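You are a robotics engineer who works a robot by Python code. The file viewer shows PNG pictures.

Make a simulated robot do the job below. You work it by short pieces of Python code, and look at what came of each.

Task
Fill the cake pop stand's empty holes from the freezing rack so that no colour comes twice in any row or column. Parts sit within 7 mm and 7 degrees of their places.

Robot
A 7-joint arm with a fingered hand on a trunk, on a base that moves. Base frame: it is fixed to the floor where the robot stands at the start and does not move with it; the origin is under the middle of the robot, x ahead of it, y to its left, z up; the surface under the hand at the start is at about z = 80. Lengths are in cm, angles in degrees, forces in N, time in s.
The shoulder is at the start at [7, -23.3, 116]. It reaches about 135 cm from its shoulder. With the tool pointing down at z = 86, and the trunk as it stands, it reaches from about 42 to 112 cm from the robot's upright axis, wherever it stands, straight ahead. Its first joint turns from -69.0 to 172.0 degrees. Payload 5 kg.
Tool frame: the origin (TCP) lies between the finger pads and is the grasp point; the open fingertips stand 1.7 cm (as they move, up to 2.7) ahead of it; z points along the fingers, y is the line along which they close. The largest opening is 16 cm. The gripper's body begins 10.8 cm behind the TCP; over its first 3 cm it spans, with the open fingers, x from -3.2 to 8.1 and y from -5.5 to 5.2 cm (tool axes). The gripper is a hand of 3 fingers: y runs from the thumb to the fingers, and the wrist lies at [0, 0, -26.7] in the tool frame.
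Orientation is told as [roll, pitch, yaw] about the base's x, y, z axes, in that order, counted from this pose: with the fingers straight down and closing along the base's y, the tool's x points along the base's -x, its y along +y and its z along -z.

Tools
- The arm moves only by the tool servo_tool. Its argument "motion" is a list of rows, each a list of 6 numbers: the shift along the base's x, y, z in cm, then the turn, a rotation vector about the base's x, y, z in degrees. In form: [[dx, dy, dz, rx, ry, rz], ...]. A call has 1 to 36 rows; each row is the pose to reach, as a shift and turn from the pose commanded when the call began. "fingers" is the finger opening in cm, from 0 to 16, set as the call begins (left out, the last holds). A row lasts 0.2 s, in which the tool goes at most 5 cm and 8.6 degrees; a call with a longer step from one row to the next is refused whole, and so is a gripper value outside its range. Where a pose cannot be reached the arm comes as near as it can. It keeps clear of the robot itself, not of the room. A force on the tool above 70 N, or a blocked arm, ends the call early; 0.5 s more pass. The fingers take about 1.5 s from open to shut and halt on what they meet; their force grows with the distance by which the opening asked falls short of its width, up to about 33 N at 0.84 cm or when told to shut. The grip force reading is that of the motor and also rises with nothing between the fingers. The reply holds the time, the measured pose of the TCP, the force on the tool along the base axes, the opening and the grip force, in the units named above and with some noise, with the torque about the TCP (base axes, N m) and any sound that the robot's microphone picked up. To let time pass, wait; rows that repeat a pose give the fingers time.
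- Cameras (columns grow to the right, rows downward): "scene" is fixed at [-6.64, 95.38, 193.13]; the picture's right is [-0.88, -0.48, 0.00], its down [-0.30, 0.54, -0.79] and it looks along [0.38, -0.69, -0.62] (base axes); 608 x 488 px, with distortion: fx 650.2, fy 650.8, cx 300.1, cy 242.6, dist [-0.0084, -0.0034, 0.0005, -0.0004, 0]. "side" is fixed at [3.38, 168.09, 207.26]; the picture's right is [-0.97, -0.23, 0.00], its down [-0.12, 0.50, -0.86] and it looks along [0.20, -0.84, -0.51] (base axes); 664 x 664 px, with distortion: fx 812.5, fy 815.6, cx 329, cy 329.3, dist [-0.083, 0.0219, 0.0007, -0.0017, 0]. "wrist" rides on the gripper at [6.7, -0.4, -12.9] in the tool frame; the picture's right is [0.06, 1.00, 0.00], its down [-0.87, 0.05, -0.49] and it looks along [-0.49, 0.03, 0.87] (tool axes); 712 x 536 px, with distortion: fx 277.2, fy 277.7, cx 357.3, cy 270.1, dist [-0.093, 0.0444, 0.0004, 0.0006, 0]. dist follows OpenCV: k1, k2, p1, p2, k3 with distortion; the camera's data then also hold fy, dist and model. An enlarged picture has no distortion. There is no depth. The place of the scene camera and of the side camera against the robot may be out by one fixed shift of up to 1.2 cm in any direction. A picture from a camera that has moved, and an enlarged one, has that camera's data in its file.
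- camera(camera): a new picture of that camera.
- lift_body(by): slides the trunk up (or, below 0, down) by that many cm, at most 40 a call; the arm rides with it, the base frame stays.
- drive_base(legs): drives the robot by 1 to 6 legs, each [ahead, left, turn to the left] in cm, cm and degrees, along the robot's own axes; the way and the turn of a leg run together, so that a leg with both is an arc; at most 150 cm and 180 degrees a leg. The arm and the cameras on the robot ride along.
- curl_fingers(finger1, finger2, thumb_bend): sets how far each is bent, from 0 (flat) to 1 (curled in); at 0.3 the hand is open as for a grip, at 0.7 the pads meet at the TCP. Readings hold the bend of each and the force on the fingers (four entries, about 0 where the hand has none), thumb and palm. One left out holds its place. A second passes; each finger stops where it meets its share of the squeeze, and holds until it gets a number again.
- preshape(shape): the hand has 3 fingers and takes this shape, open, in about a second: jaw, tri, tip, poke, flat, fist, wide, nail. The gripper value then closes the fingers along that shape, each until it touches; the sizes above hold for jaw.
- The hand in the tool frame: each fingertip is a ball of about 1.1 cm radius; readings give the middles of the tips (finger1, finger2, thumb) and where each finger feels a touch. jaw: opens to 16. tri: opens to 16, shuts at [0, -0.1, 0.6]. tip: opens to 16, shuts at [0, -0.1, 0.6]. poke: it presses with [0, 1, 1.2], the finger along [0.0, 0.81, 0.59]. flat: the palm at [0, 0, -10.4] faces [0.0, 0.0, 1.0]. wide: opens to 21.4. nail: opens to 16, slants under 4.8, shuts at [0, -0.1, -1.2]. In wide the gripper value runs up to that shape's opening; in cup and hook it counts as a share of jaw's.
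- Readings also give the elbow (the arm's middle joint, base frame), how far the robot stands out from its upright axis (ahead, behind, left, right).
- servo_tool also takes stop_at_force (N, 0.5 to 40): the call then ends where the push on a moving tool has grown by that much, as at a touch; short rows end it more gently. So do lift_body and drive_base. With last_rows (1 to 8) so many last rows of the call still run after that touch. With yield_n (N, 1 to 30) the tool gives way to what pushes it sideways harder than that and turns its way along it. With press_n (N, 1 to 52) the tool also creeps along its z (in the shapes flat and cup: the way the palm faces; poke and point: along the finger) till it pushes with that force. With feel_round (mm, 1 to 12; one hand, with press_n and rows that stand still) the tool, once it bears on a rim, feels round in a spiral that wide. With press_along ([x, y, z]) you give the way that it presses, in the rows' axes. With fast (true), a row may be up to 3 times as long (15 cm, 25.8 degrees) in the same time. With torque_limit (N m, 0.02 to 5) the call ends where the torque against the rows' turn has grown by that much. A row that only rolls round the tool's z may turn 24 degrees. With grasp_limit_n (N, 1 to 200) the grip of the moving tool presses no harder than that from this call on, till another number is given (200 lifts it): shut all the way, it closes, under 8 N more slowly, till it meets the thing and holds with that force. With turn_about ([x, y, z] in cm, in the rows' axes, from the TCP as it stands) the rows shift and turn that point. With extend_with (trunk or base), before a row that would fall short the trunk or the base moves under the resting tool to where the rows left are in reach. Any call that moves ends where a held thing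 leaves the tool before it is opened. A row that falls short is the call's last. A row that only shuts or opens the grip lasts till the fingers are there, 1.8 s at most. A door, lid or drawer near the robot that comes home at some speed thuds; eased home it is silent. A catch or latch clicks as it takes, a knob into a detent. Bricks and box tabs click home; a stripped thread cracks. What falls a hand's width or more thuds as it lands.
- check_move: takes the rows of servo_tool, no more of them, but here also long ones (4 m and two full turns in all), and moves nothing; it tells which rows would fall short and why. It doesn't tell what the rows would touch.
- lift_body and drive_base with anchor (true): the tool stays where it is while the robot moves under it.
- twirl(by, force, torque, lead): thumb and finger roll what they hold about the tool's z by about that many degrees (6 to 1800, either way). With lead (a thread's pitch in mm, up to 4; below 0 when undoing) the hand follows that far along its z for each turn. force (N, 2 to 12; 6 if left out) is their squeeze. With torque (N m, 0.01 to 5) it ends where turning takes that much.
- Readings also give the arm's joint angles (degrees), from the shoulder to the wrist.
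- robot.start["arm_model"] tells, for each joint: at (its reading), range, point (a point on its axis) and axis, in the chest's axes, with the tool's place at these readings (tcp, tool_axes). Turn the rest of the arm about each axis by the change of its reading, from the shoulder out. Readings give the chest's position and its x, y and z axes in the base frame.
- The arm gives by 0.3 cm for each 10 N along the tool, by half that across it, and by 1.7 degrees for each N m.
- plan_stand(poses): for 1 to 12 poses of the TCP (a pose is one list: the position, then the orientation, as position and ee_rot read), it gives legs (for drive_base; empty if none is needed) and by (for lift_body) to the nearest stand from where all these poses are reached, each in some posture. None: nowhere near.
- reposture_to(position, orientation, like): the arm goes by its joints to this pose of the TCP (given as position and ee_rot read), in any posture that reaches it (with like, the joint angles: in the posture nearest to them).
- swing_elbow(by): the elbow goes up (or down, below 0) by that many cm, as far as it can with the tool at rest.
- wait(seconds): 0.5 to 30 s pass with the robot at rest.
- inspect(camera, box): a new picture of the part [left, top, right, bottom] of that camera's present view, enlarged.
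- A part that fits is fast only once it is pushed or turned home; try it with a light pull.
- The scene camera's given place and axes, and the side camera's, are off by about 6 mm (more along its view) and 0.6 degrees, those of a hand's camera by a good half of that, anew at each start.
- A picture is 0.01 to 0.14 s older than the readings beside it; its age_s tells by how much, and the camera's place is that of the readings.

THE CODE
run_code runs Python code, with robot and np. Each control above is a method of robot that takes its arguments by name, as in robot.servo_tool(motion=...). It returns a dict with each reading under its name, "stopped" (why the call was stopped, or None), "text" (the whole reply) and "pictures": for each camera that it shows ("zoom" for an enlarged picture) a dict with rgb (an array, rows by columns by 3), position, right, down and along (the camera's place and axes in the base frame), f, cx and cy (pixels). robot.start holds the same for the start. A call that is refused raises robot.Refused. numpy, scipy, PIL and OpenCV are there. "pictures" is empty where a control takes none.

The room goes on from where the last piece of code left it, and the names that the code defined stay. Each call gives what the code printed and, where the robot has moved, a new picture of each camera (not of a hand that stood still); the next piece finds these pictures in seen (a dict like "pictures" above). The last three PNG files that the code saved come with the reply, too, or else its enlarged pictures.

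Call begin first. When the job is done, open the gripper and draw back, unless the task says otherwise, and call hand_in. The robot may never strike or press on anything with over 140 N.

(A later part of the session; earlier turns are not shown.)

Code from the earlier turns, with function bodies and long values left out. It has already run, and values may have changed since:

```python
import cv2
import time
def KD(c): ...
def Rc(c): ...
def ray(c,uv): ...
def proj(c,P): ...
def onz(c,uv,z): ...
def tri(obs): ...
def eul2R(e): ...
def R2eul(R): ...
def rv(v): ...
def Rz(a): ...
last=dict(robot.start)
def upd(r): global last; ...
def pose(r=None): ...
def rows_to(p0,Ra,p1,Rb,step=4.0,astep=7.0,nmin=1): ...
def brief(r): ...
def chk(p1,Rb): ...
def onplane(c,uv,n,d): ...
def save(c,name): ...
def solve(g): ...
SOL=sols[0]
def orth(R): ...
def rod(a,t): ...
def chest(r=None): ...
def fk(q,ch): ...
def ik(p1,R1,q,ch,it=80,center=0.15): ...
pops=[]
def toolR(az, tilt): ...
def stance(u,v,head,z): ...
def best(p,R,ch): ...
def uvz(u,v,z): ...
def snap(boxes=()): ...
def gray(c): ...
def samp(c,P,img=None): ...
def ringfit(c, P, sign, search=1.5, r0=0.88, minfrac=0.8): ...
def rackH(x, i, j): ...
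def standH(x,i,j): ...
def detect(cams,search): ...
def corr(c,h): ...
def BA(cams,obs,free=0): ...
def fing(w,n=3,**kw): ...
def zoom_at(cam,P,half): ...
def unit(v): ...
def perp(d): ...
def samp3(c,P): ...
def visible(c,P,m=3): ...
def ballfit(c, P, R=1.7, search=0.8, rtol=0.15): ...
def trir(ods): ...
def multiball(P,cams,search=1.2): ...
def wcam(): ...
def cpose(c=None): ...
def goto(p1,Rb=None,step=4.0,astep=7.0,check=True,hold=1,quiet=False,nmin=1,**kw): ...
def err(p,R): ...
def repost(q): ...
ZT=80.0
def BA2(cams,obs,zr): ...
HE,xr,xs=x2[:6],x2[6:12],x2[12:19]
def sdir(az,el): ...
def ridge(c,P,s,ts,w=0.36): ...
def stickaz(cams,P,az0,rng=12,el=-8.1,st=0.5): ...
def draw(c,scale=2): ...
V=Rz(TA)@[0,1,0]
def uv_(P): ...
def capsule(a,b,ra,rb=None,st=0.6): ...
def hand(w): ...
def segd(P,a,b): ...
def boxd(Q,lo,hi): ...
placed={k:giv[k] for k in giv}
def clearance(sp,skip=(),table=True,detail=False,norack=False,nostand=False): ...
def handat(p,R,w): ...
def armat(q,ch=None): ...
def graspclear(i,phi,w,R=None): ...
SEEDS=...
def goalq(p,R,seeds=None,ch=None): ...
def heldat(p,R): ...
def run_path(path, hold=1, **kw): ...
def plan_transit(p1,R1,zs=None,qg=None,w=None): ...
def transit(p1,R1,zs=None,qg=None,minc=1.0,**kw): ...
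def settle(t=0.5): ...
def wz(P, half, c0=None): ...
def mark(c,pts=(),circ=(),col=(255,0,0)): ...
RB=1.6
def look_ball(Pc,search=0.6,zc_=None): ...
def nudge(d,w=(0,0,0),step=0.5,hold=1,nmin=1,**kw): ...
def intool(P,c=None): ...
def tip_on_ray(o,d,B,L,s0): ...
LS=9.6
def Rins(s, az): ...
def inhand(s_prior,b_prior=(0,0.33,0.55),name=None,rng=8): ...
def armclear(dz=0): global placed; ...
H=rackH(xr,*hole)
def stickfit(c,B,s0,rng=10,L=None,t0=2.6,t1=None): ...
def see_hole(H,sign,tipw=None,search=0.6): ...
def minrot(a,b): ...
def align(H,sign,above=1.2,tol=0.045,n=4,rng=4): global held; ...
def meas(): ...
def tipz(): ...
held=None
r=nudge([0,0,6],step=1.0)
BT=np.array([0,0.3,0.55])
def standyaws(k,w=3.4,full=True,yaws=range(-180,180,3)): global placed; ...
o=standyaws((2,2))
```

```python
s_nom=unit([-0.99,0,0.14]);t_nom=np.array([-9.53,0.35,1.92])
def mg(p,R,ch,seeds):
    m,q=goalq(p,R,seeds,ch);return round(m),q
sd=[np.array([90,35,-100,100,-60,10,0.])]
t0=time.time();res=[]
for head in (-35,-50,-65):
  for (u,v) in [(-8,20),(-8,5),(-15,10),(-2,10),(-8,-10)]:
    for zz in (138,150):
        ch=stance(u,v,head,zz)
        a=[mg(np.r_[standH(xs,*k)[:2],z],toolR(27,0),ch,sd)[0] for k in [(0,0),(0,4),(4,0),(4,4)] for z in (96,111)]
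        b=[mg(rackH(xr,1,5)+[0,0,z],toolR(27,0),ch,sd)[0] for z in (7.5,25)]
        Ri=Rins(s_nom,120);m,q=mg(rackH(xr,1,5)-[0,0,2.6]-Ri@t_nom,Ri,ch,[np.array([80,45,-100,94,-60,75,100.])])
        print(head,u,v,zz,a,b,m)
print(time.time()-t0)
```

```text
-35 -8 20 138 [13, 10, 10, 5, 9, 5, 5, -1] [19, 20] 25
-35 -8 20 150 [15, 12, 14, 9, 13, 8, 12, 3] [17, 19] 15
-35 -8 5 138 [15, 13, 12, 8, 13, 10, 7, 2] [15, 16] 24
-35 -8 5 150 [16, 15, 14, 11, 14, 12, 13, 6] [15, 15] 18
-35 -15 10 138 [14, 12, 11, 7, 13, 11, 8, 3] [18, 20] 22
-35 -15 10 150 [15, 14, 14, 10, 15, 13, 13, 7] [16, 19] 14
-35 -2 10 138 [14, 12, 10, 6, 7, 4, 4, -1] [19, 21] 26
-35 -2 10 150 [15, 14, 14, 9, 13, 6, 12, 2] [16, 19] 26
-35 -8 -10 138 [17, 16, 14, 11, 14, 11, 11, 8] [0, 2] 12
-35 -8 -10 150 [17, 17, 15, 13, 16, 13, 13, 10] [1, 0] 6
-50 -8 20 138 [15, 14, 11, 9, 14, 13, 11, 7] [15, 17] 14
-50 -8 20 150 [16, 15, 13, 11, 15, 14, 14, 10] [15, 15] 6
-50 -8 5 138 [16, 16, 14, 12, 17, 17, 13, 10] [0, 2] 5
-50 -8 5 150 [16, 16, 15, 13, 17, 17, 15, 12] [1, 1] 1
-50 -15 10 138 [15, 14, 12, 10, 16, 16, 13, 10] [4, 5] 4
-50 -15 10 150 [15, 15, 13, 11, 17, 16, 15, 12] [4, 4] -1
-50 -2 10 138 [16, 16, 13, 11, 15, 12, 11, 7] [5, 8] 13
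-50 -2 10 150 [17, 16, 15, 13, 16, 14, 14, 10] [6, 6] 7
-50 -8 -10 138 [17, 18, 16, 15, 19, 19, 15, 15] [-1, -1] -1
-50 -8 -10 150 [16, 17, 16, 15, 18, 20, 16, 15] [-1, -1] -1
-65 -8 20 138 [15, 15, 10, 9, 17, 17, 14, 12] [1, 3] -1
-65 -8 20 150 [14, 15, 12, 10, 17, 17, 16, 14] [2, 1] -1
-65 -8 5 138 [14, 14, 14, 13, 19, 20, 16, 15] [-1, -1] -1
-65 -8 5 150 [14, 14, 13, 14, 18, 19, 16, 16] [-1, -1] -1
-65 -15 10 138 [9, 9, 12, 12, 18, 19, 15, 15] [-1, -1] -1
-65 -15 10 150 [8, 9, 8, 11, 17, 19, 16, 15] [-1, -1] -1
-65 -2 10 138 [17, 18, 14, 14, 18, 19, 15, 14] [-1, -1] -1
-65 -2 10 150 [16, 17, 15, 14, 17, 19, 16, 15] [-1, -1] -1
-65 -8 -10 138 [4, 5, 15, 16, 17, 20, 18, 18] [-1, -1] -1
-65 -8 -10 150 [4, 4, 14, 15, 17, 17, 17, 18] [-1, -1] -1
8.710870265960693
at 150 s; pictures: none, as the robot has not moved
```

```python
cu,cv_=uv_(np.r_[last['robot x, y, heading'][:2],0])[:2];print(cu,cv_)
sd3=SEEDS[:3]
for st in [(cu,cv_,-40,143),(-6,20,-40,143),(-8,18,-35,145),(-5,15,-35,145)]:
    ch=stance(*st)
    a=[mg(np.r_[standH(xs,*k)[:2],z],toolR(27,0),ch,sd)[0] for k in [(0,0),(0,4),(4,0),(4,3)] for z in (96,111)]
    b=[mg(rackH(xr,1,5)+[0,0,z],toolR(27,0),ch,sd)[0] for z in (7.5,25)]
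    Ri=Rins(s_nom,120);m,q=mg(rackH(xr,1,5)-[0,0,2.6]-Ri@t_nom,Ri,ch,[np.array([80,45,-100,94,-60,75,100.])])
    print(st,a,b,m,q.round())
    print('   ',[(i,mg(P['c'],toolR(P['az'],0),ch,sd3)[0]) for i,P in enumerate(pops) if P['state']=='table'])
```

```text
-11.13045951386294 22.019295424928064
(np.float64(-11.13045951386294), np.float64(22.019295424928064), -40, 143) [14, 12, 11, 8, 12, 9, 10, 5] [18, 20] 13 [  80.    0. -134.   61.  -32.   93.  103.]
    [(0, 4), (1, 13), (2, 15), (3, 17), (4, 10), (5, 16), (6, 16), (7, 17), (9, 2), (10, 15), (11, 2), (12, 2), (13, 19), (14, 7), (15, 18), (16, 16), (17, 16)]
(-6, 20, -40, 143) [14, 12, 12, 8, 12, 9, 10, 3] [18, 21] 20 [  79.    2. -127.   68.  -50.   85.   91.]
    [(0, 13), (1, 15), (2, 16), (3, 17), (4, 10), (5, 17), (6, 16), (7, 17), (9, 5), (10, 15), (11, 2), (12, 3), (13, 18), (14, 13), (15, 17), (16, 15), (17, 16)]
(-8, 18, -35, 145) [14, 12, 12, 8, 12, 8, 10, 2] [18, 20] 21 [  77.    5. -126.   65.  -49.   85.   91.]
    [(0, 13), (1, 15), (2, 17), (3, 17), (4, 10), (5, 17), (6, 16), (7, 17), (9, 6), (10, 15), (11, 5), (12, 4), (13, 18), (14, 13), (15, 17), (16, 15), (17, 16)]
(-5, 15, -35, 145) [14, 12, 12, 8, 12, 8, 9, 1] [18, 21] 27 [  74.    6. -120.   68.  -56.   78.   89.]
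    [(0, 14), (1, 15), (2, 17), (3, 17), (4, 10), (5, 17), (6, 16), (7, 17), (9, 8), (10, 15), (11, 3), (12, 3), (13, 17), (14, 19), (15, 17), (16, 15), (17, 16)]
at 150 s; pictures: none, as the robot has not moved
```

```python
def to_stance(u,v,head,z):
    x,y,h=last['robot x, y, heading'];dz=z-last['chest position'][2]
    if dz>0.5: r=upd(robot.lift_body(by=float(dz),anchor=True));brief(r);assert not r['stopped'],r['text']
    d=Rz(-h)@(uvz(u,v,0)-[x,y,0])
    legs=[]
    if np.linalg.norm(d)>1: legs.append([float(d[0]),float(d[1]),0])
    if abs(head-h)>1: legs.append([0,0,float(head-h)])
    if legs: r=upd(robot.drive_base(legs=legs,anchor=True));brief(r);assert not r['stopped'],r['text']
    if dz<-0.5: r=upd(robot.lift_body(by=float(dz),anchor=True));brief(r);assert not r['stopped'],r['text']
    print('stance',last['robot x, y, heading'],last['chest position'],last['elbow'])
transit(pops[8]['c']+[0,0,10],toolR(27,0),zs=100)
to_stance(-7,19,-38,144)
print(armclear())
```

```text
transit 22 hand (4.34, 'pop8') arm (12.65, 'shelf') margin 15.5 qg [ 116.   31. -115.  127.  -69.   12.   50.]
t 154.7 pos [53.11, -0.26, 100.25] rot [-0.1, 0.0, 27.3] F [-0.1, -0.6, -0.6] open 4.4 gf 0.1 stop None q [119.9, 29.6, -118.8, 127.4, -64.5, 12.4, 51.5]
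t 157.4 pos [53.1, -0.23, 100.13] rot [0.0, 0.0, 27.3] F [0.6, -0.3, -0.7] open 4.4 gf 0.1 stop None q [108.4, 26.9, -125.0, 124.3, -59.5, -0.7, 49.7]
t 162.4 pos [52.93, -0.38, 100.24] rot [0.1, -0.1, 27.0] F [0.4, 0.6, 0.1] open 4.4 gf 0.0 stop None q [105.5, 0.3, -116.0, 115.0, -60.3, 3.5, 46.9]
stance [1.08, 20.28, -38.2] [1.46, 19.66, 143.78] [36.89, -34.07, 157.31]
(24.88, 'shelf')
at 162 s; pictures: scene, wrist, side
```

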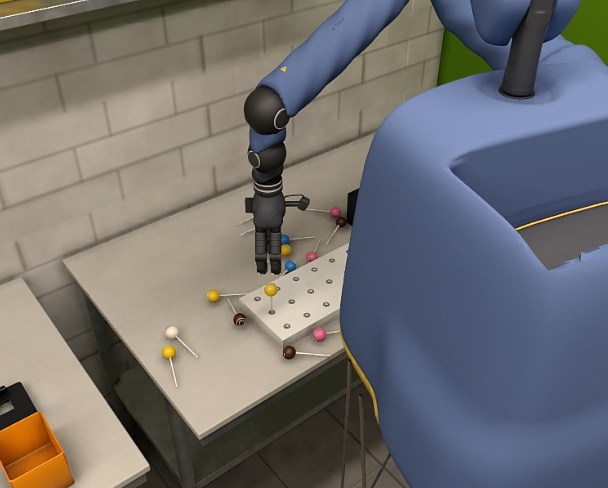

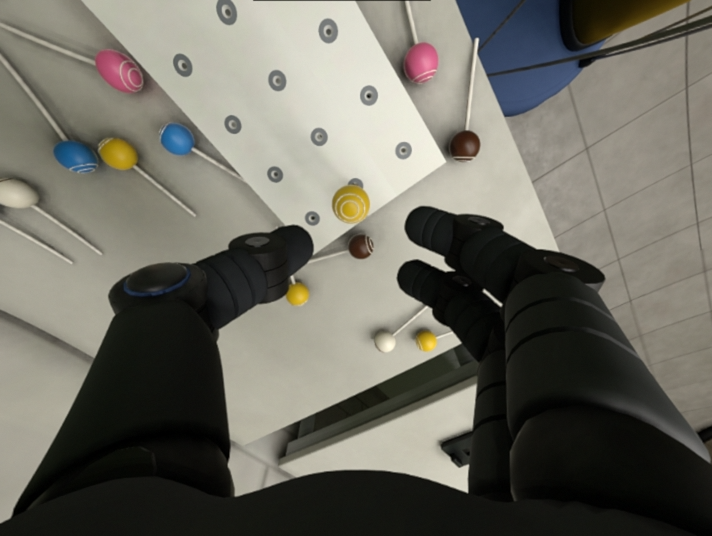

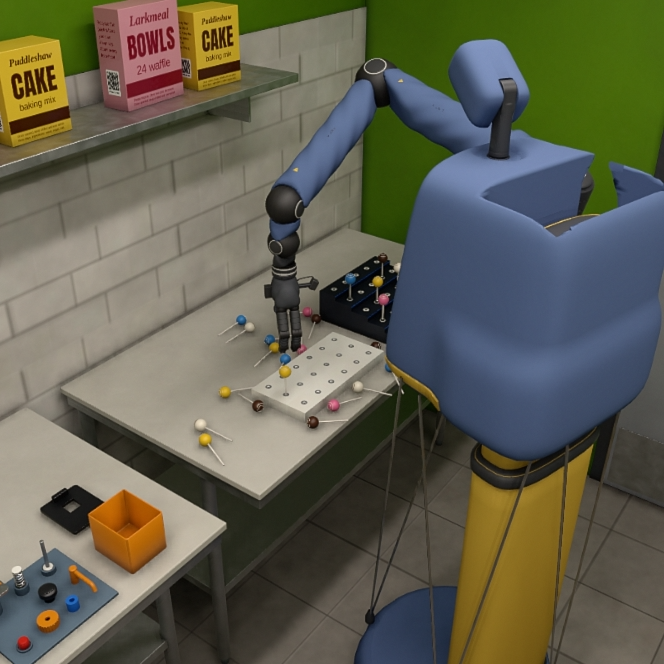

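```python
def grasp(i,R,w,bt=None,hover=1.3,name=None,force=8):
    P=pops[i];bt=BT if bt is None else np.array(bt)
    goto(P['c']-R@bt+[0,0,3.5],R,step=2,hold=1,quiet=True,fingers=w)
    Q,Qr,f,z=look_ball(P['c'],0.8);print('ball seen',Q-P['c'],'rng dz %.2f inl %.2f'%(Qr[2]-Q[2],f[2]))
    assert np.linalg.norm(Q-P['c'])<0.8 and f[2]>0.45 and abs(Qr[2]-Q[2])<0.6,'ball not where expected'
    p,Rn=cpose();nudge(Q-Rn@bt+[0,0,hover]-p,step=0.8,hold=2)
    Q,Qr,f,z=look_ball(Q,0.4);p,Rn=cpose();d=Q-Rn@bt-p;print('  corr',d,'inl %.2f'%f[2])
    assert np.linalg.norm(d[:2])<0.5
    if np.linalg.norm(d[:2])>0.06: nudge([d[0],d[1],0])
    r=nudge([0,0,d[2]],step=0.25,hold=1,stop_at_force=3)
    if r['stopped']: print('  touched on the way down',r['ft_force'],r.get('touch'),r['finger forces'])
    Q,Qr,f,z=look_ball(Q,0.4);b=intool(Q);print('  ball in tool',b)
    if name: save(mark(z,[Q],[(Q,RB)]),name)
    assert abs(b[0]-bt[0])<0.4 and abs(b[2]-bt[2])<0.35 and abs(b[1]-bt[1])<0.4,'bad seat'
    P['c']=Q
    r=fing(0,4,grasp_limit_n=force);print('  grip',r['opening'],r['finger_force'],r['finger forces'],r.get('touch'))
    assert 1.9<r['opening']<2.7 and r['finger_force']>0.6*force,'bad grip'
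    return r
def tipfit(c,B,T0,rng=0.8):
    # template of the stick's end (two side edges and the end arc) searched round the expected tip T0
    o=np.array(c['position']);d=unit(T0-o);s=unit(T0-B);a=unit(s-d*(s@d));n=np.cross(d,a);cb=abs(s@d);sb=np.sqrt(1-cb*cb);D=np.linalg.norm(T0-o)
    st=0.01;m=int(rng/st);M=m+115;g=np.arange(-M,M+1)*st;A_,N_=np.meshgrid(g,g,indexing='ij')
    I=np.sqrt(np.nan_to_num(samp3(c,T0+A_[...,None]*a+N_[...,None]*n),nan=100.)+8).astype(np.float32);I=cv2.GaussianBlur(I,(0,0),1.5)
    ga=cv2.Sobel(I,cv2.CV_32F,0,1)/8;gn=cv2.Sobel(I,cv2.CV_32F,1,0)/8
    def E(pa,pn,na,nn):
        i=M+int(round(pa/st));j=M+int(round(pn/st));sl=np.s_[i-m:i+m+1,j-m:j+m+1]
        al=np.linalg.norm(ga[sl]*na+gn[sl]*nn,axis=2);ac=np.linalg.norm(ga[sl]*nn-gn[sl]*na,axis=2)
        return np.sqrt(np.clip(al-ac,0,0.25))
    ln=min(0.9,0.7*(np.linalg.norm(np.cross(B-o,d))-RB)*D/np.linalg.norm(B-o))
    ln=max(ln,0.3)
    sides=[sum(E(-t,sg*0.2*D/(D-t/sb*cb),0,1) for t in np.linspace(0.02,ln,14))/14 for sg in(1,-1)]
    arc=0
    for t in np.radians(np.linspace(-70,70,15)):
        nr=unit([np.cos(t)/cb,np.sin(t)]);arc=arc+E(0.2*cb*np.cos(t),0.2*np.sin(t),nr[0],nr[1])/15
    cont=np.sqrt(np.prod([sum(E(t,sg*0.2,0,1) for t in np.linspace(0.25,0.55,5))/5 for sg in(1,-1)],axis=0))
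    sc=np.sqrt(sides[0]*sides[1]*1.0)**0.5*arc**0.5-0.4*cont;sc=cv2.GaussianBlur(sc.astype(np.float32),(0,0),1)
    i,j=np.unravel_index(sc.argmax(),sc.shape);s2=sc.copy();s2[max(0,i-12):i+13,max(0,j-12):j+13]=-1
    return unit(T0+(i-m)*st*a+(j-m)*st*n-o),float(sc.max()),float(s2.max())
def inhand(s_prior,b_prior=(0,0.33,0.55),name=None,rng=0.8,t_prior=None):
    c0=wcam();p,Rn=cpose(c0);cc=corr(c0,HE);B0=p+Rn@np.array(b_prior);s0=Rn@unit(s_prior)
    z=wz(B0,2.6,cc);f=ballfit(z,B0,RB,0.3,rtol=0.04);o=z['position']
    rng_=0.5*(RB/np.sin(f[1])+0.05)+0.5*((B0-o)@f[0]);B=o+f[0]*rng_
    T0=B+s0*LS if t_prior is None else p+Rn@t_prior
    zt=wz(T0,rng+1.3,cc);d,sc,sc2=tipfit(zt,B,T0,rng);T=tip_on_ray(zt['position'],d,B,LS,s0)
    b=Rn.T@(B-p);t=Rn.T@(T-p);s=unit(t-b)
    print('inhand b',b,'t',t,'dev %.1f deg'%np.degrees(np.arccos(min(1,s@unit(s_prior)))),'ball inl %.2f drng %.2f'%(f[2],RB/np.sin(f[1])-(B0-o)@f[0]),'tip score %.2f/%.2f'%(sc,sc2))
    im=mark(zt,[T],[(B,RB)])
    if name: save(im,name)
    return dict(b=b,t=t,s=s,im=im,sc=sc,sc2=sc2)
grasp(8,toolR(27,0),4.4,name='a.png')
r=nudge([0,0,3.2],step=0.4,hold=0);brief(r);r=nudge([0,0,5],step=1.5,hold=2)
pops[8]['state']='held';held=inhand([0,0,1.],name='b.png');held['i']=8
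```

```text
ball seen [ 0.23 -0.21  0.  ] rng dz -0.14 inl 0.91
  corr [-0.06  0.06 -1.33] inl 0.84
  ball in tool [0.03 0.24 0.55]
  grip 2.22 7.9 [4.1, 3.2, 0.0, 0.0, 7.3, 0.0] [[0.99, 1.74, 0.65], [-0.97, 1.63, 0.59], [0.02, -1.18, 0.48]]
t 170.7 pos [53.71, -0.92, 93.93] rot [0.1, -0.1, 27.0] F [0.2, 0.6, -0.1] open 2.23 gf 8.3 stop None q [100.9, -1.0, -119.8, 111.5, -58.2, -0.5, 44.3]
inhand b [-0.03  0.44  0.6 ] t [-0.04  0.53 10.2 ] dev 0.6 deg ball inl 0.63 drng 0.07 tip score 0.48/0.26
at 172 s; pictures: scene, wrist, side, a.png, b.png
```

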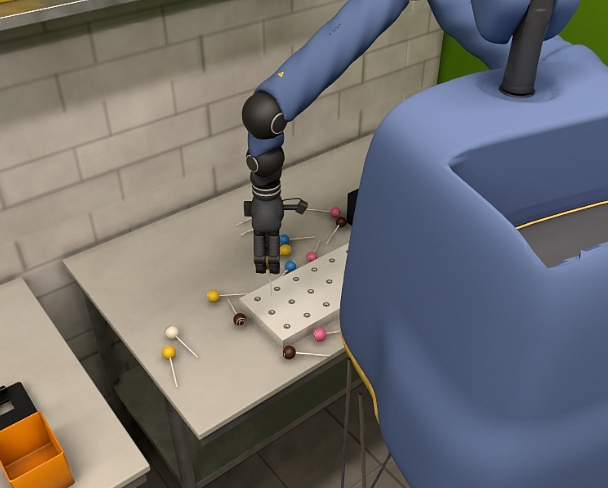

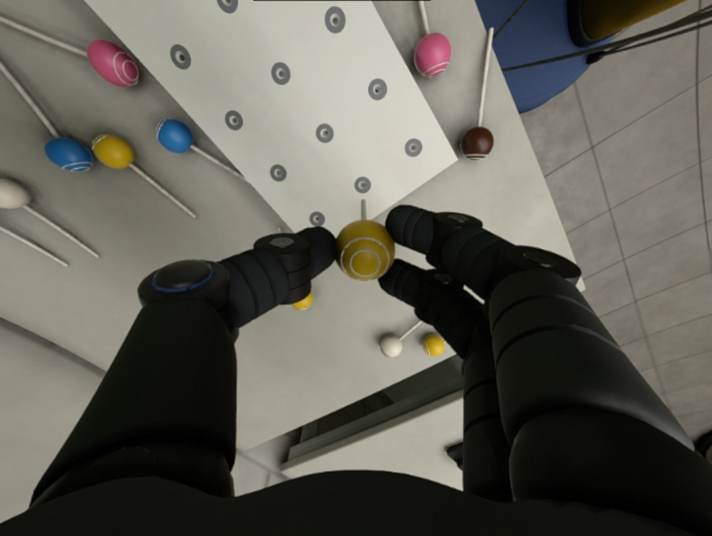

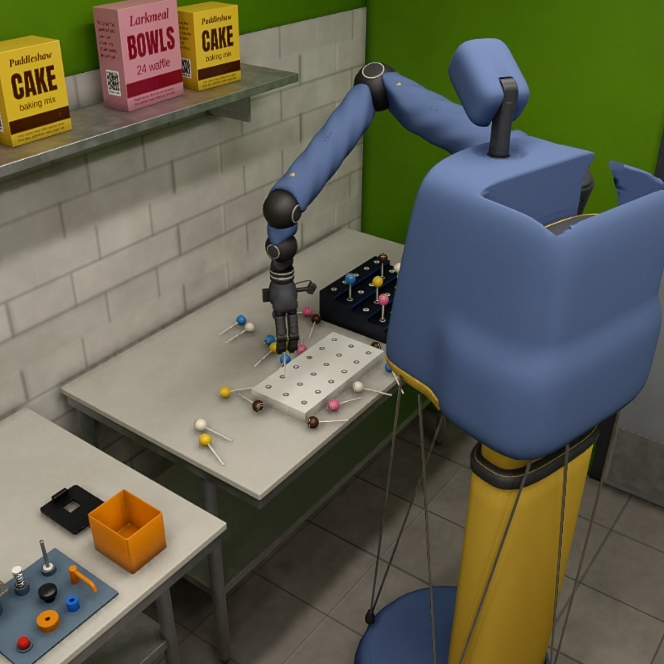

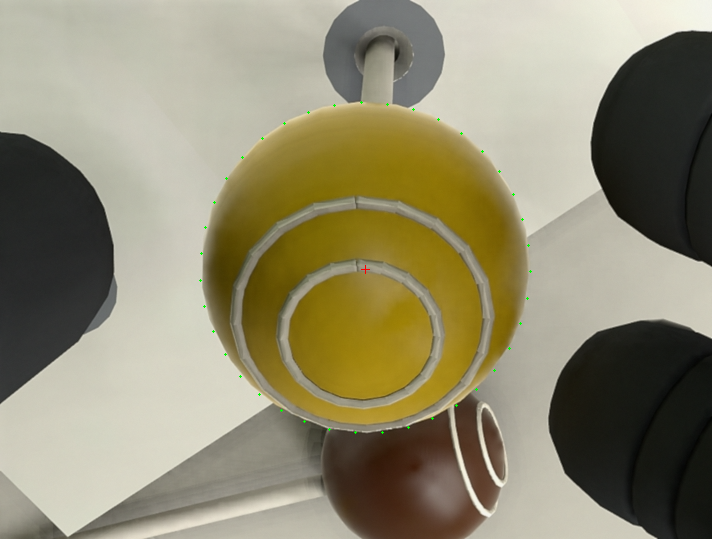

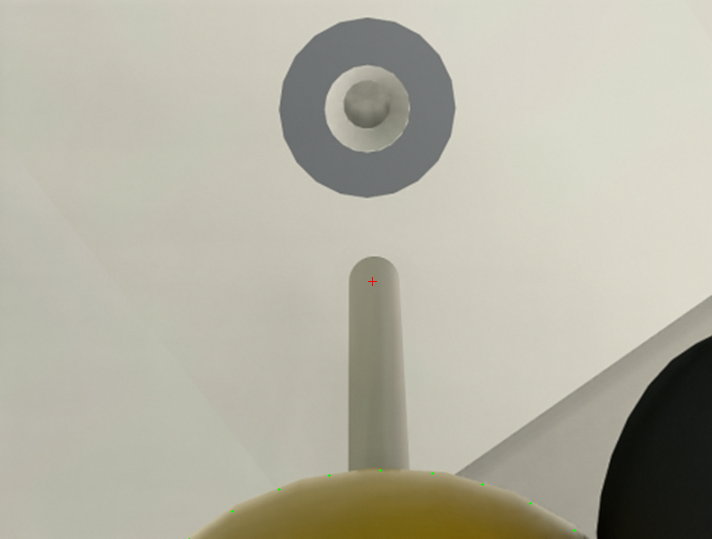

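```python
def best_yaw(k,w=3.4):
    o=standyaws(k,w,full=False,yaws=range(-75,130,3))
    y,c=max(o,key=lambda a:min(a[1],1.5)-abs(a[0]-27)*0.002);return y,c
def Rdown(s,yaw):
    R=toolR(yaw,0);return rv(minrot(R@s,np.array([0,0,-1.])))@R
def measure(H,sign,rng=0.5,usetip=True):
    global held
    if usetip:
        h=inhand(held['s'],b_prior=held['b']*[0,1,0]+[0,0,0.57],rng=rng,t_prior=held['t'])
        if h['sc']>0.15 and h['sc']>1.15*h['sc2']: held.update(h)
        else: print('  (tip not trusted)')
    p,Rn=cpose();tip=p+Rn@held['t'];f,z,_=see_hole(H,sign,tip);assert f is not None and abs(f[1]-0.85)<0.04,'no ring'
    Hm=f[0];w=minrot(Rn@held['s'],np.array([0,0,-1.]));e=Hm-tip
    print('  hole-model',(Hm-H)[:2],'r %.3f'%f[1],'tip->hole',e,'lean %.2f'%np.linalg.norm(w))
    return Hm,tip,w,mark(z,[Hm,tip])
def correct(Hm,w,above,step=1.0):
    p,Rn=cpose()
    if np.linalg.norm(w)<0.8: w=w*0
    r=nudge(Hm+[0,0,above]-rv(w)@Rn@held['t']-p,w,step=step,hold=2,nmin=2);assert not r['stopped'],r['text']
k=(4,0);assert SOL[k]==pops[8]['col'];H=standH(xs,*k);yaw,c=best_yaw(k);print(yaw,c)
Rd=Rdown(held['s'],yaw)
transit(H+[0,0,6]-Rd@held['t'],Rd,zs=108)
Hm,tip,w,im=measure(H,1);save(im,'a.png');correct(Hm,w,1.2)
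Hm,tip,w,im=measure(H,1,rng=0.25);save(im,'b.png');print(armclear(-4))
```

```text
15 1.57
transit 23 hand (4.18, (3, 0)) arm (24.34, 'shelf') margin 9.4 qg [  99.   54. -114.  125.  -73.   -6.   16.]
t 177.4 pos [29.27, -39.45, 99.99] rot [-0.7, 0.1, 15.1] F [-0.2, 0.4, 0.2] open 2.24 gf 8.1 stop None q [107.4, 50.5, -124.5, 126.3, -67.3, -4.0, 18.5]
inhand b [-0.03  0.38  0.57] t [ 0.09  0.71 10.16] dev 1.6 deg ball inl 0.67 drng -0.03 tip score 0.48/0.33
  hole-model [0.11 0.01] r 0.849 tip->hole [ 0.41 -0.1  -6.01] lean 1.62
inhand b [-0.02  0.38  0.56] t [ 0.09  0.73 10.16] dev 0.1 deg ball inl 0.68 drng -0.04 tip score 0.43/0.32
  hole-model [0.16 0.12] r 0.854 tip->hole [-0.02  0.05 -1.4 ] lean 0.24
(19.99, (3, 0))
at 179 s; pictures: scene, wrist, side, a.png, b.png
```

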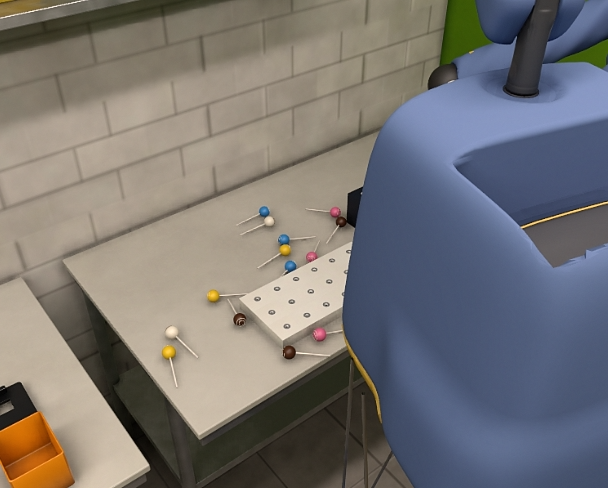

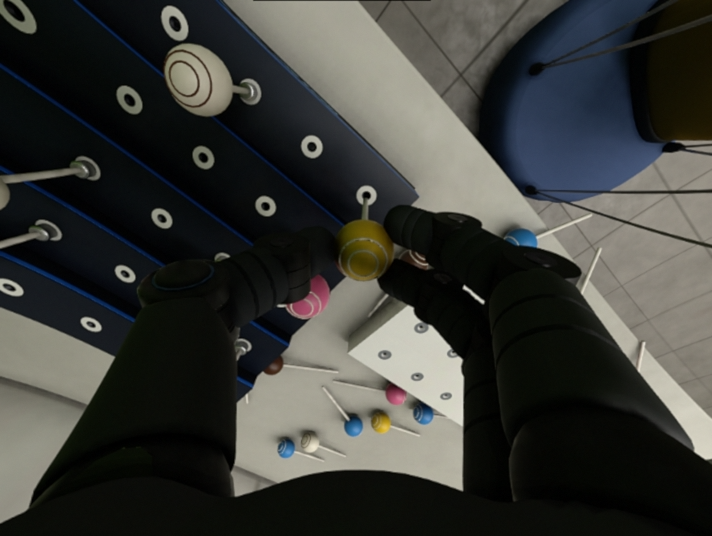

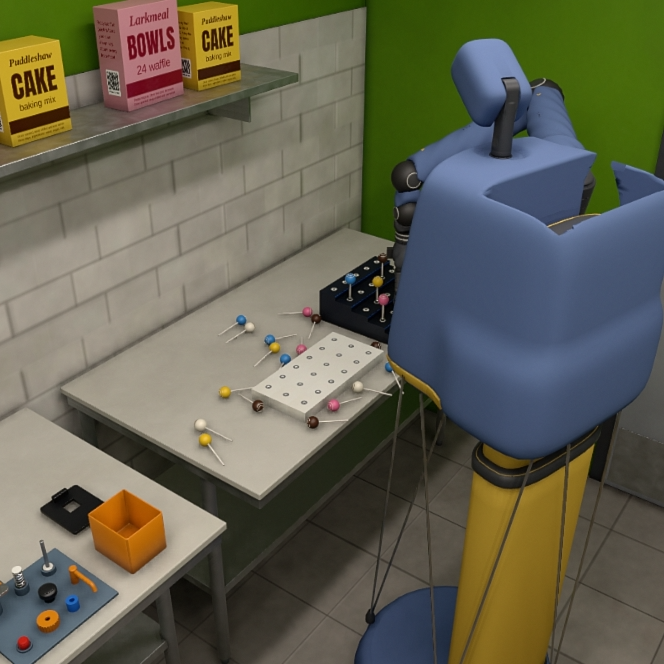

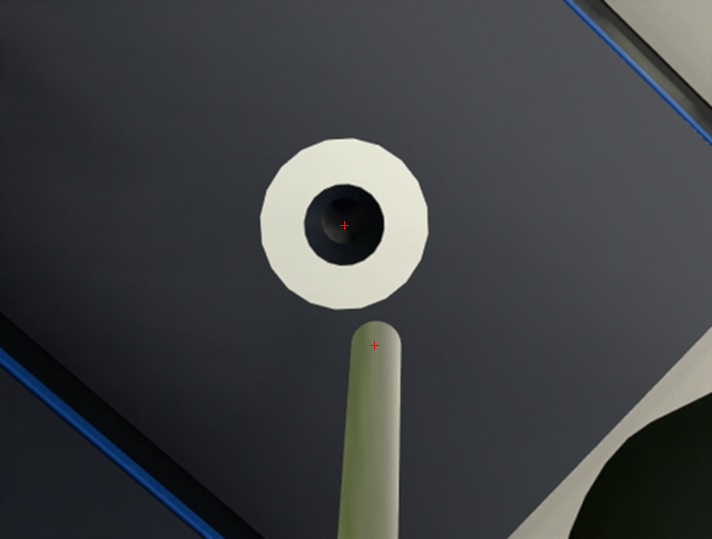

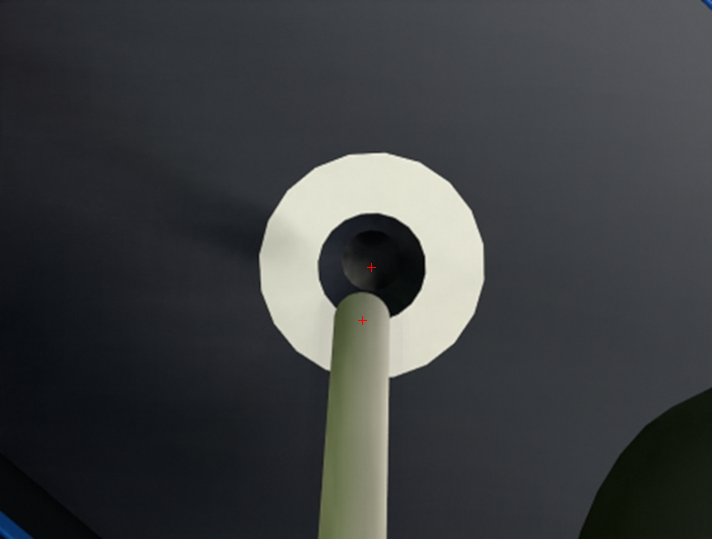

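```python
def push_in(H,e,wopen,name=None):
    global held
    gap=tipz()-H[2]
    if np.linalg.norm(e[:2])>0.03 or gap>0.9: nudge([e[0],e[1],-max(0,gap-0.7)],step=0.4,hold=1)
    for att in range(3):
        dep=H[2]-tipz();go=2.85-dep
        r=nudge([0,0,-go],step=max(0.12,go/35),hold=0,stop_at_force=2.5+att);dep=H[2]-tipz();F_=settle()['ft_force']
        print('  depth %.2f'%dep,'stopped' if r['stopped'] else 'no stop','F',F_,'open',last['opening'])
        if dep>2.3 or dep<0.45: break
    if name: save(wz([H,H+[0,0,7]],2.2),name)
    assert dep>2.3,'not seated'
    r=fing(wopen,4);print('  released',r['opening'],r['finger forces'])
    i=held['i'];held=None
    r=nudge([0,0,3],step=0.5,hold=0,stop_at_force=3);assert not r['stopped'],r['text']
    return i
def verify(H,name=None):
    Pc=H+[0,0,7.0];Q,Qr,f,z=look_ball(Pc,0.6)
    print('  standing: ball off',(Q-Pc)[:2],'height by size %.2f'%(Qr[2]-H[2]),'inl %.2f'%f[2])
    if name: save(mark(wz([H,Pc],2.5),[H],[(Pc,RB)]),name)
    return Q
i=push_in(H,Hm-tip,3.6,'a.png');placed[k]=pops[i]['col'];pops[i]['state']='stand'
nudge([0,0,3],step=1.5,hold=2);verify(H,'b.png')
```

```text
depth 2.67 stopped F [-0.6, 0.3, -0.6] open 2.26
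  released 3.53 [0.0, 0.1, 0.0, 0.0, 0.1, 0.0]
  standing: ball off [-0.02 -0.01] height by size 6.85 inl 0.94
at 191 s; pictures: scene, wrist, side, a.png, b.png
```

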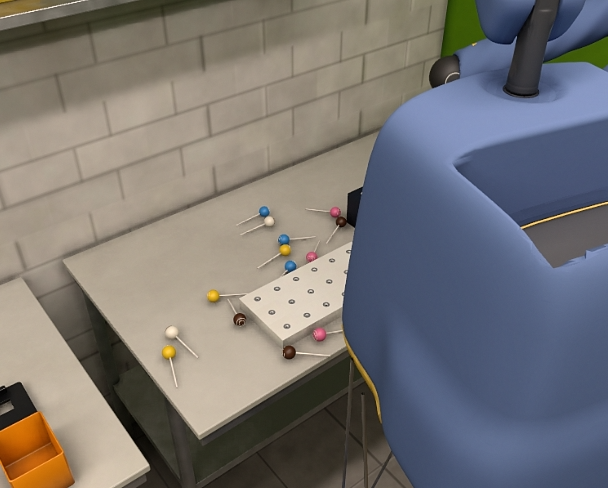

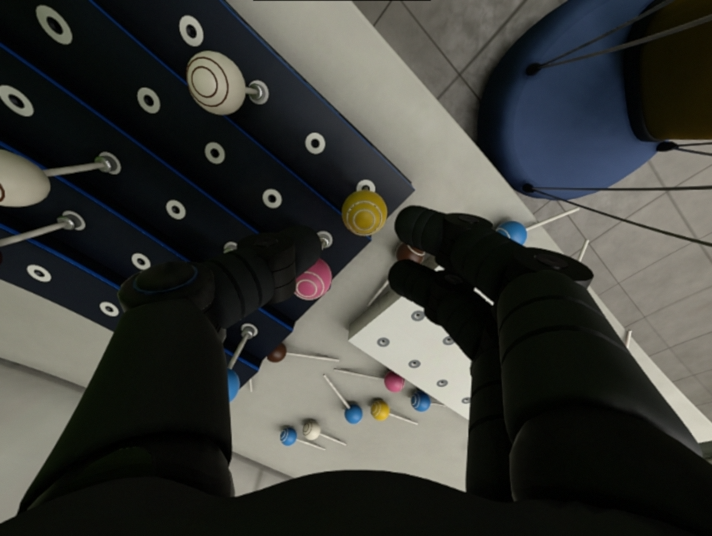

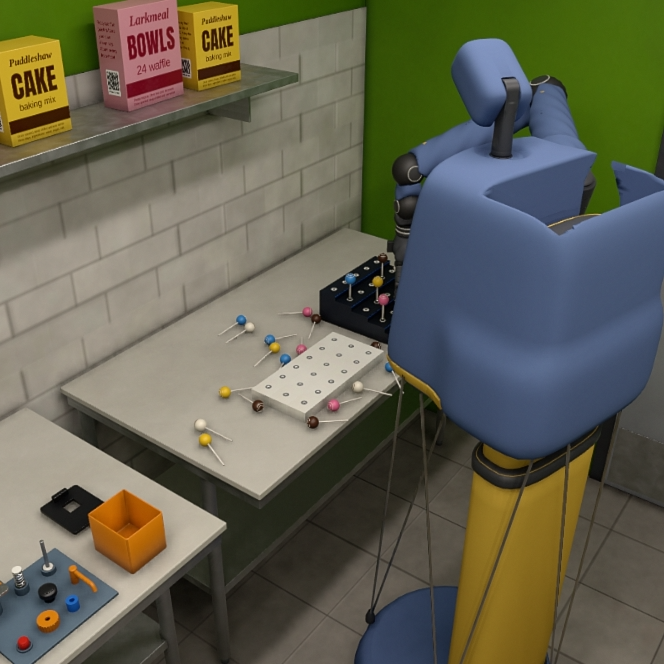

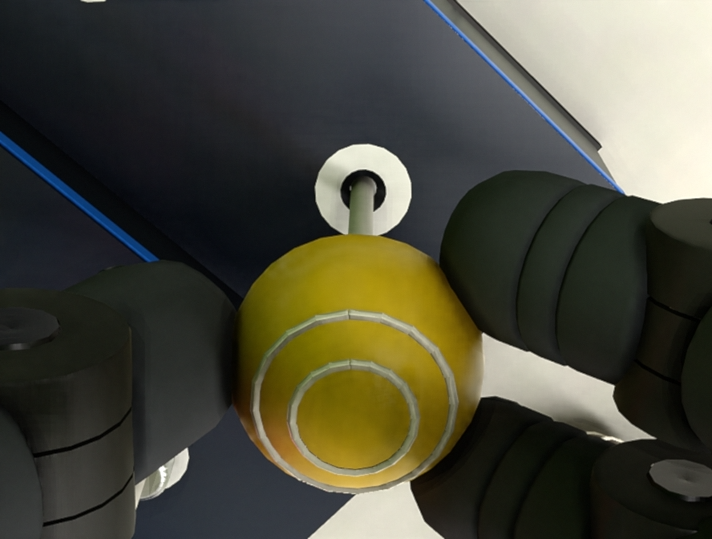

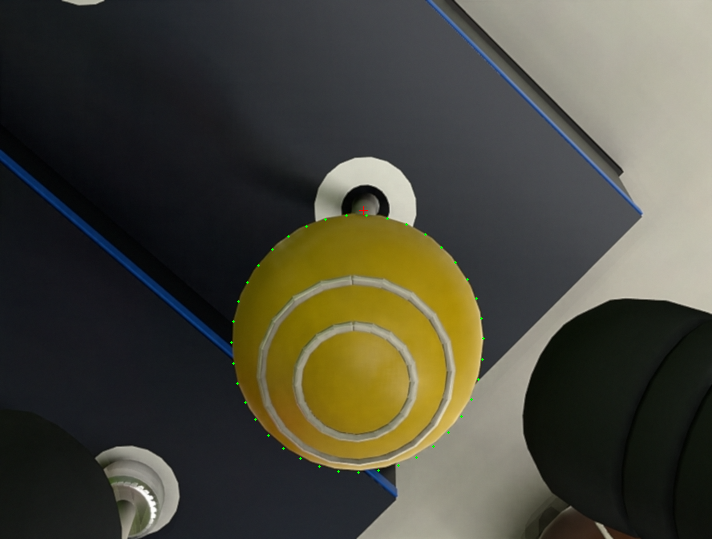

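```python
pops[15]['s']=sdir(pops[15]['az'],-13);pops[16]['s']=sdir(pops[16]['az'],-17)
def gsearch(i,w=3.4,gone=(),phis=np.arange(-180,180,4),tilts=((0,0),),top=4):
    st={j:pops[j]['state'] for j in gone if j!=i}
    for j in st: pops[j]['state']='gone'
    P=pops[i];h=hand(w);h=h[h[:,2]>-16];out=[]
    for tx,ty in tilts:
        for phi in phis:
            R=toolR(P['az']+phi,0)@rv([tx,ty,0]);bt=np.array([0,0.2,0.55])
            sp=np.c_[(h[:,:3]-bt)@R.T+P['c'],h[:,3]];low=(sp[:,2]-sp[:,3]).min()-ZT
            if low<0.15:
                dz=(0.15-low)/-R[2,2];bt[2]+=dz;sp[:,:3]-=R[:,2]*dz
            if bt[2]>1.0: continue
            c=clearance(sp,skip=[i],table=False)
            if c[0]>-0.3:
                for dz in (0.8,1.6,3):
                    s2=sp.copy();s2[:,:3]-=R[:,2]*dz;c=min(c,clearance(s2,skip=[i],table=False),key=lambda a:a[0])
            out.append((c[0],c[1],int(phi),tx,ty,round(bt[2],2)))
    for j in st: pops[j]['state']=st[j]
    out.sort(key=lambda a:-a[0]);res=[]
    for o in out:
        if all(abs((o[2]-a[2]+180)%360-180)>20 for a in res): res.append(o)
    return res[:top]
t0=time.time()
tl=[(a,b) for a in (-8,0,8) for b in (-12,0,12)]
for i in (3,17,6,7,10,13,14,15):
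    print(i,'flat',gsearch(i,gone=range(18),top=3));print('   tilt',gsearch(i,gone=range(18),tilts=tl,phis=np.arange(-180,180,6),top=3))
print(time.time()-t0)
```

```text
3 flat [(0.83, 'step0', 152, 0, 0, np.float64(0.55)), (-0.09, 'stick3', -36, 0, 0, np.float64(0.55)), (-0.28, 'step0', 128, 0, 0, np.float64(0.55))]
   tilt [(1.06, 'step0', 156, 0, -12, np.float64(0.88)), (0.17, 'stick3', -30, 0, 12, np.float64(0.88)), (-0.05, 'step0', 132, 0, -12, np.float64(0.88))]
17 flat [(-0.4, 'stick17', -104, 0, 0, np.float64(0.55)), (-0.48, 'rack', 76, 0, 0, np.float64(0.55)), (-0.62, 'rack', 100, 0, 0, np.float64(0.55))]
   tilt [(-0.02, 'stick17', -102, 0, 12, np.float64(0.88)), (-0.05, 'stick17', 102, 8, 0, np.float64(0.89)), (-0.14, 'rack', 72, 0, -12, np.float64(0.88))]
6 flat [(0.22, 'rack', 40, 0, 0, np.float64(0.55)), (-0.58, 'stick6', -108, 0, 0, np.float64(0.55)), (-0.62, 'stick6', -132, 0, 0, np.float64(0.55))]
   tilt [(0.66, 'rack', 42, 0, 12, np.float64(0.88)), (-0.09, 'stick6', -132, -8, 0, np.float64(0.97)), (-0.26, 'rack', -96, 8, 0, np.float64(0.89))]
7 flat [(-0.22, 'stick7', -100, 0, 0, np.float64(0.55)), (-0.22, 'rack', 68, 0, 0, np.float64(0.55)), (-0.41, 'stick7', 104, 0, 0, np.float64(0.55))]
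   tilt [(0.23, 'stick7', 66, 0, -12, np.float64(0.88)), (0.23, 'stick7', 108, 8, 0, np.float64(0.89)), (0.22, 'rack', -96, -8, 0, np.float64(0.97))]
10 flat [(-0.22, 'rack', -80, 0, 0, np.float64(0.55)), (-0.24, 'stick10', 108, 0, 0, np.float64(0.55)), (-0.48, 'rack', 76, 0, 0, np.float64(0.55))]
   tilt [(0.17, 'stick10', -84, 0, -12, np.float64(0.88)), (0.17, 'rack', 114, 0, 12, np.float64(0.88)), (0.12, 'rack', 72, 8, 0, np.float64(0.89))]
13 flat [(0.65, 'stick13', 128, 0, 0, np.float64(0.55)), (0.14, 'stick13', -92, 0, 0, np.float64(0.55)), (-0.41, 'stick13', 104, 0, 0, np.float64(0.55))]
   tilt [(1.01, 'stick13', 132, 8, 0, np.float64(0.89)), (0.52, 'stick13', -90, -8, 0, np.float64(0.97)), (0.23, 'stick13', 108, 8, 0, np.float64(0.89))]
14 flat [(0.13, 'stick14', 116, 0, 0, np.float64(0.55)), (-0.04, 'stick14', -84, 0, 0, np.float64(0.55)), (-0.8, 'rack', 140, 0, 0, np.float64(0.55))]
   tilt [(0.52, 'rack', 120, 8, 0, np.float64(0.89)), (0.25, 'stick14', -90, 0, 12, np.float64(0.88)), (-0.3, 'rack', -66, -8, 0, np.float64(0.97))]
15 flat [(0.55, 'rack', 156, 0, 0, np.float64(0.55)), (-0.01, 'stick15', -36, 0, 0, np.float64(0.55)), (-0.7, 'rack', -64, 0, 0, np.float64(0.55))]
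   tilt [(0.87, 'rack', 156, 0, -12, np.float64(0.88)), (0.4, 'stick15', -36, -8, 0, np.float64(0.97)), (-0.14, 'rack', -180, 8, 0, np.float64(0.89))]
4.35245943069458
at 191 s; pictures: none, as the robot has not moved
```

```python
def hub(C,R,hw,r=0.45):
    th=np.linspace(0,2*np.pi,10,endpoint=False)
    return np.array([[C[0]+x,C[1]+(R-r)*np.cos(t),C[2]+(R-r)*np.sin(t),r] for x in(-(hw-r),0,hw-r) for t in th])
_hc={}
def hand(w):
    w=round(w,2)
    if w in _hc: return _hc[w]
    yt=w/2+1.1;o=[]
    for x,sg,z in [(1.5,1,0.62),(-1.5,1,0.62),(0,-1,0.5)]:
        y=yt+(-0.03 if sg>0 else 0.07);T=[x,sg*y,z];Dj=[x,sg*(4.25+0.75*(y-2.8)),-1.5];M=[x,sg*(5.9+0.5*(y-2.8)),-5.3];B=[x,sg*4,-10.5]
        o+=[capsule(T,Dj,1.1,1.1,0.4),capsule(Dj,M,1.15,1.2),capsule(M,B,1.45),capsule([x-.4,sg*(y+0.3),1.75],[x+.4,sg*(y+0.3),1.75],0.2),capsule([x,sg*(y+0.3),1.7],[x,sg*(y+1.0),0.6],0.25),
            hub(Dj,1.35,1.35),hub(M,1.65,1.45)]
    o+=[capsule([0,-2.5,-13.5],[0,2.5,-13.5],3.8,st=1.5),capsule([0,0,-14],[0,0,-26.7],4,5,st=2),capsule([3,0,-14],[8,-.4,-14],1.8,2.2,st=1.5)]
    _hc[w]=np.vstack(o);return _hc[w]
def gsearch(i,ws=(3.4,),gone=(),phis=np.arange(-180,180,4),tilts=((0,0),),bxs=(0,),top=4,cap=9):
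    st={j:pops[j]['state'] for j in gone if j!=i}
    for j in st: pops[j]['state']='gone'
    P=pops[i];out=[]
    for w in ws:
      h=hand(w)
      for bx in bxs:
        for tx,ty in tilts:
          for phi in phis:
            R=toolR(P['az']+phi,0)@rv([tx,ty,0]);bt=np.array([bx,0.2,0.55])
            sp=np.c_[(h[:,:3]-bt)@R.T+P['c'],h[:,3]];low=(sp[:,2]-sp[:,3]).min()-ZT
            if low<0.15:
                dz=(0.15-low)/-R[2,2];bt[2]+=dz;sp[:,:3]-=R[:,2]*dz
            if bt[2]>1.0: continue
            own=(np.linalg.norm(sp[:,:3]-P['c'],axis=1)-sp[:,3]).min()-RB
            c=clearance(sp,skip=[i],table=False)
            if c[0]>-0.3:
                for dz in (0.8,1.6,3):
                    s2=sp.copy();s2[:,:3]-=R[:,2]*dz;c=min(c,clearance(s2,skip=[i],table=False),key=lambda a:a[0])
            if own<c[0] and own<0.3: c=(round(float(own),2),'own')
            out.append((c[0],c[1],int(phi),tx,ty,w,bx,round(float(bt[2]),2)))
    for j in st: pops[j]['state']=st[j]
    out.sort(key=lambda a:-min(a[0],cap)+0.002*(abs(a[3])+abs(a[4]))+0.05*abs(a[6]));res=[]
    for o in out:
        if all(abs((o[2]-a[2]+180)%360-180)>20 for a in res): res.append(o)
    return res[:top]
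t0=time.time()
for i in (17,7,10,14):
    ph=np.r_[np.arange(-116,-64,3),np.arange(60,132,3)]
    print(i,'flat',gsearch(i,ws=(3.6,4.2),gone=range(18),bxs=(-0.5,-0.25,0,0.25,0.5),phis=ph,top=3))
    print('   tilt',gsearch(i,ws=(3.6,4.2),gone=range(18),tilts=tl,bxs=(-0.5,0,0.5),phis=ph,top=3))
print(time.time()-t0)
```

```text
17 flat [(0.09, 'rack', 75, 0, 0, 4.2, -0.5, 0.55), (-0.34, 'stick17', -107, 0, 0, 3.6, -0.25, 0.55), (-0.54, 'stick17', 96, 0, 0, 3.6, 0.25, 0.55)]
   tilt [(0.38, 'stick17', 75, 0, -12, 4.2, -0.5, 0.98), (0.17, 'rack', -113, -8, 12, 4.2, -0.5, 0.98), (-0.02, 'stick17', 102, 8, 0, 3.6, 0, 0.91)]
7 flat [(0.44, 'rack', 69, 0, 0, 4.2, -0.5, 0.55), (-0.11, 'stick7', -107, 0, 0, 3.6, -0.5, 0.55), (-0.38, 'rack', 96, 0, 0, 3.6, 0.5, 0.55)]
   tilt [(0.7, 'rack', 66, 0, -12, 4.2, -0.5, 0.98), (0.44, 'stick7', -107, -8, 12, 4.2, -0.5, 0.98), (0.24, 'rack', 105, 8, 0, 4.2, 0, 0.95)]
10 flat [(0.32, 'stick10', 108, 0, 0, 4.2, 0.5, 0.55), (-0.12, 'stick10', -74, 0, 0, 4.2, 0.5, 0.55), (-0.43, 'stick10', 87, 0, 0, 4.2, -0.5, 0.55)]
   tilt [(0.65, 'rack', 111, 0, 12, 4.2, 0.5, 0.98), (0.35, 'stick10', -71, -8, -12, 4.2, 0.5, 0.98), (0.21, 'stick10', 69, 8, 0, 4.2, 0.5, 0.95)]
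14 flat [(0.35, 'stick14', 117, 0, 0, 4.2, 0, 0.55), (0.21, 'stick14', -80, 0, 0, 4.2, 0.5, 0.55), (-0.66, 'rack', -101, 0, 0, 3.6, 0.25, 0.55)]
   tilt [(0.66, 'stick14', 123, 8, 0, 4.2, -0.5, 0.95), (0.4, 'rack', -80, -8, -12, 4.2, 0.5, 0.98), (-0.16, 'rack', 102, 8, 0, 4.2, -0.5, 0.95)]
15.351616621017456
at 191 s; pictures: none, as the robot has not moved
```

```python
def hover_look(i,R,w,zs=None,name=None,bt=None):
    P=pops[i];bt=BT if bt is None else np.array(bt)
    p0=cpose()[0]
    if zs is None: zs=103 if (p0@V<-12 or P['c']@V<-5) else 96
    transit(P['c']-R@bt-R[:,2]*6,R,zs=zs,fingers=w)
    Q,Qr,f,z=look_ball(P['c'],1.0);print('pop',i,'seen off',(Q-P['c'])[:2],'dz by size %.2f inl %.2f'%(Qr[2]-Q[2],f[2]))
    assert f[2]>0.45 and abs(Qr[2]-Q[2])<0.6
    zt=wz([Q,Q+P['s']*LS],2.2);el=np.degrees(np.arcsin(P['s'][2]))
    a,sc=stickaz([zt],Q,P['az'],rng=10,el=el,st=0.25);print('  az %.1f (map %.1f) score %.0f'%(a,P['az'],sc))
    P['c']=Q
    if sc>6: P['az']=a;P['s']=sdir(a,el)
    if name: save(mark(zt,[Q+P['s']*LS],[(Q,RB)]),name)
def pick(i,phi=0,tx=0,ty=0,w=4.2,bx=0,bz=0.55,zs=None,names=(None,None,None)):
    global held
    P=pops[i];bt=[bx,0.25,bz];Rf=lambda: toolR(P['az']+phi,0)@rv([tx,ty,0])
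    hover_look(i,Rf(),w,zs,names[0],bt);R=Rf()
    c=min((clearance(handat(P['c']-R@bt-R[:,2]*d,R,w),skip=[i],table=False) for d in(0,1,2)),key=lambda a:a[0]);print('  clearance',c);assert c[0]>0
    grasp(i,R,w,bt,name=names[1]);Rn=cpose()[1];s=Rn.T@P['s']
    r=nudge([0,0,2],step=0.4,hold=0,stop_at_force=4);assert not r['stopped'],r['text']
    r=nudge([0,0,5],step=1.25,hold=2);assert 1.9<r['opening']<2.7 and r['finger_force']>4,r['text']
    P['state']='held';held=dict(i=i,b=np.array([0,0.33,0.55]),s=s);held['t']=held['b']+s*LS
    if abs(s[1])<0.75:
        h=inhand(s,rng=1.2,name=names[2])
        if h['sc']>0.15 and h['sc']>1.15*h['sc2']: held.update(h)
        else: print('  (tip not trusted)')
def ins_choice(holes=((1,5),(0,5),(1,4),(0,4)),azs=(105,112,120,128)):
    global placed
    out=[];old=placed;placed={k:'x' for k in SOL}
    for hole in holes:
        H=rackH(xr,*hole)
        if any(p['state']=='rack' and np.linalg.norm((p['c']-H)[:2])<1 for p in pops): continue
        for az in azs:
            Ri=Rins(held['s'],az);p=H+[0,0,-2.6]-Ri@held['t'];m,q=goalq(p,Ri,[np.array([80,25,-110,85,-55,75,100.])])
            if q is None: continue
            ch_=clearance(handat(p,Ri,4.6))[0];ca=clearance(armat(q))[0]
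            out.append((min(m/18,ch_/1.8,ca/6,1.2)+0.001*m,hole,az,round(m),ch_,ca,q))
    placed=old;b=max(out,key=lambda a:a[0]);print('rack choice',b[1:6],b[6].round());assert b[0]>0.3
    return b[1],b[2],b[6]
def to_rack(names=(None,None),zs=99,**kw):
    hole,az,q=ins_choice(**kw);H=rackH(xr,*hole);Ri=Rins(held['s'],az);p1=H+[0,0,4]-Ri@held['t']
    transit(p1,Ri,zs=zs,qg=ik(p1,Ri,q,chest())[0]);c=armclear(-6.6);print('  arm when seated',c);assert c[0]>2.5
    return finish_rack(H,names)
def finish_rack(H,names=(None,None)):
    Hm,tip,w,im=measure(H,-1,rng=0.8);correct(Hm,w,2.0)
    for n in range(3):
        Hm,tip,w,im=measure(H,-1,rng=0.4);e=Hm-tip
        if np.linalg.norm(e[:2])<0.2 and np.linalg.norm(w)<1.5: break
        correct(Hm,w,2.0)
    else: raise RuntimeError('no alignment')
    if names[0]: save(im,names[0])
    i=push_in(H,e,4.6,names[1]);pops[i].update(state='rack',c=H+[0,0,7.0],s=np.array([0,0,-1.]))
    nudge([0,0,3],step=1.5,hold=1);return i
print(gsearch(16,ws=(4.2,),phis=np.arange(-40,41,4)))
pick(16,phi=22,names=('a.png','b.png','c.png'))
```

```text
[(1.9, 'stick16', 24, 0, 0, 4.2, 0, 0.55), (0.15, 'rack', 0, 0, 0, 4.2, 0, 0.55), (-0.69, 'rack', -24, 0, 0, 4.2, 0, 0.55)]
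transit 29 hand (4.08, 'pop16') arm (22.9, (4, 0)) margin 4.5 qg [  86.   38. -116.  131.  -70.  -21.  -91.]
t 197.1 pos [29.26, -22.22, 87.99] rot [0.2, -0.5, 142.0] F [0.0, -0.1, 0.6] open 4.08 gf 0.0 stop None q [93.1, 34.6, -125.2, 131.3, -62.3, -19.1, -89.0]
pop 16 seen off [ 0.06 -0.03] dz by size -0.39 inl 0.62
  az 122.6 (map 120.2) score 30
  clearance (1.97, 'stick16')
ball seen [-0.14  0.01  0.  ] rng dz -0.05 inl 0.63
  corr [ 0.04 -0.03 -1.3 ] inl 0.84
  ball in tool [0.07 0.25 0.43]
  grip 2.39 8.4 [3.6, 3.1, 0.1, 0.0, 6.8, 0.1] [[0.99, 1.6, 0.49], [-0.99, 1.56, 0.5], [0.02, -1.28, 0.34]]
inhand b [-0.05  0.4   0.48] t [-8.41 -3.27  3.44] dev 1.9 deg ball inl 0.84 drng -0.12 tip score 0.49/0.28
at 205 s; pictures: scene, wrist, side, a.png, b.png, c.png
```

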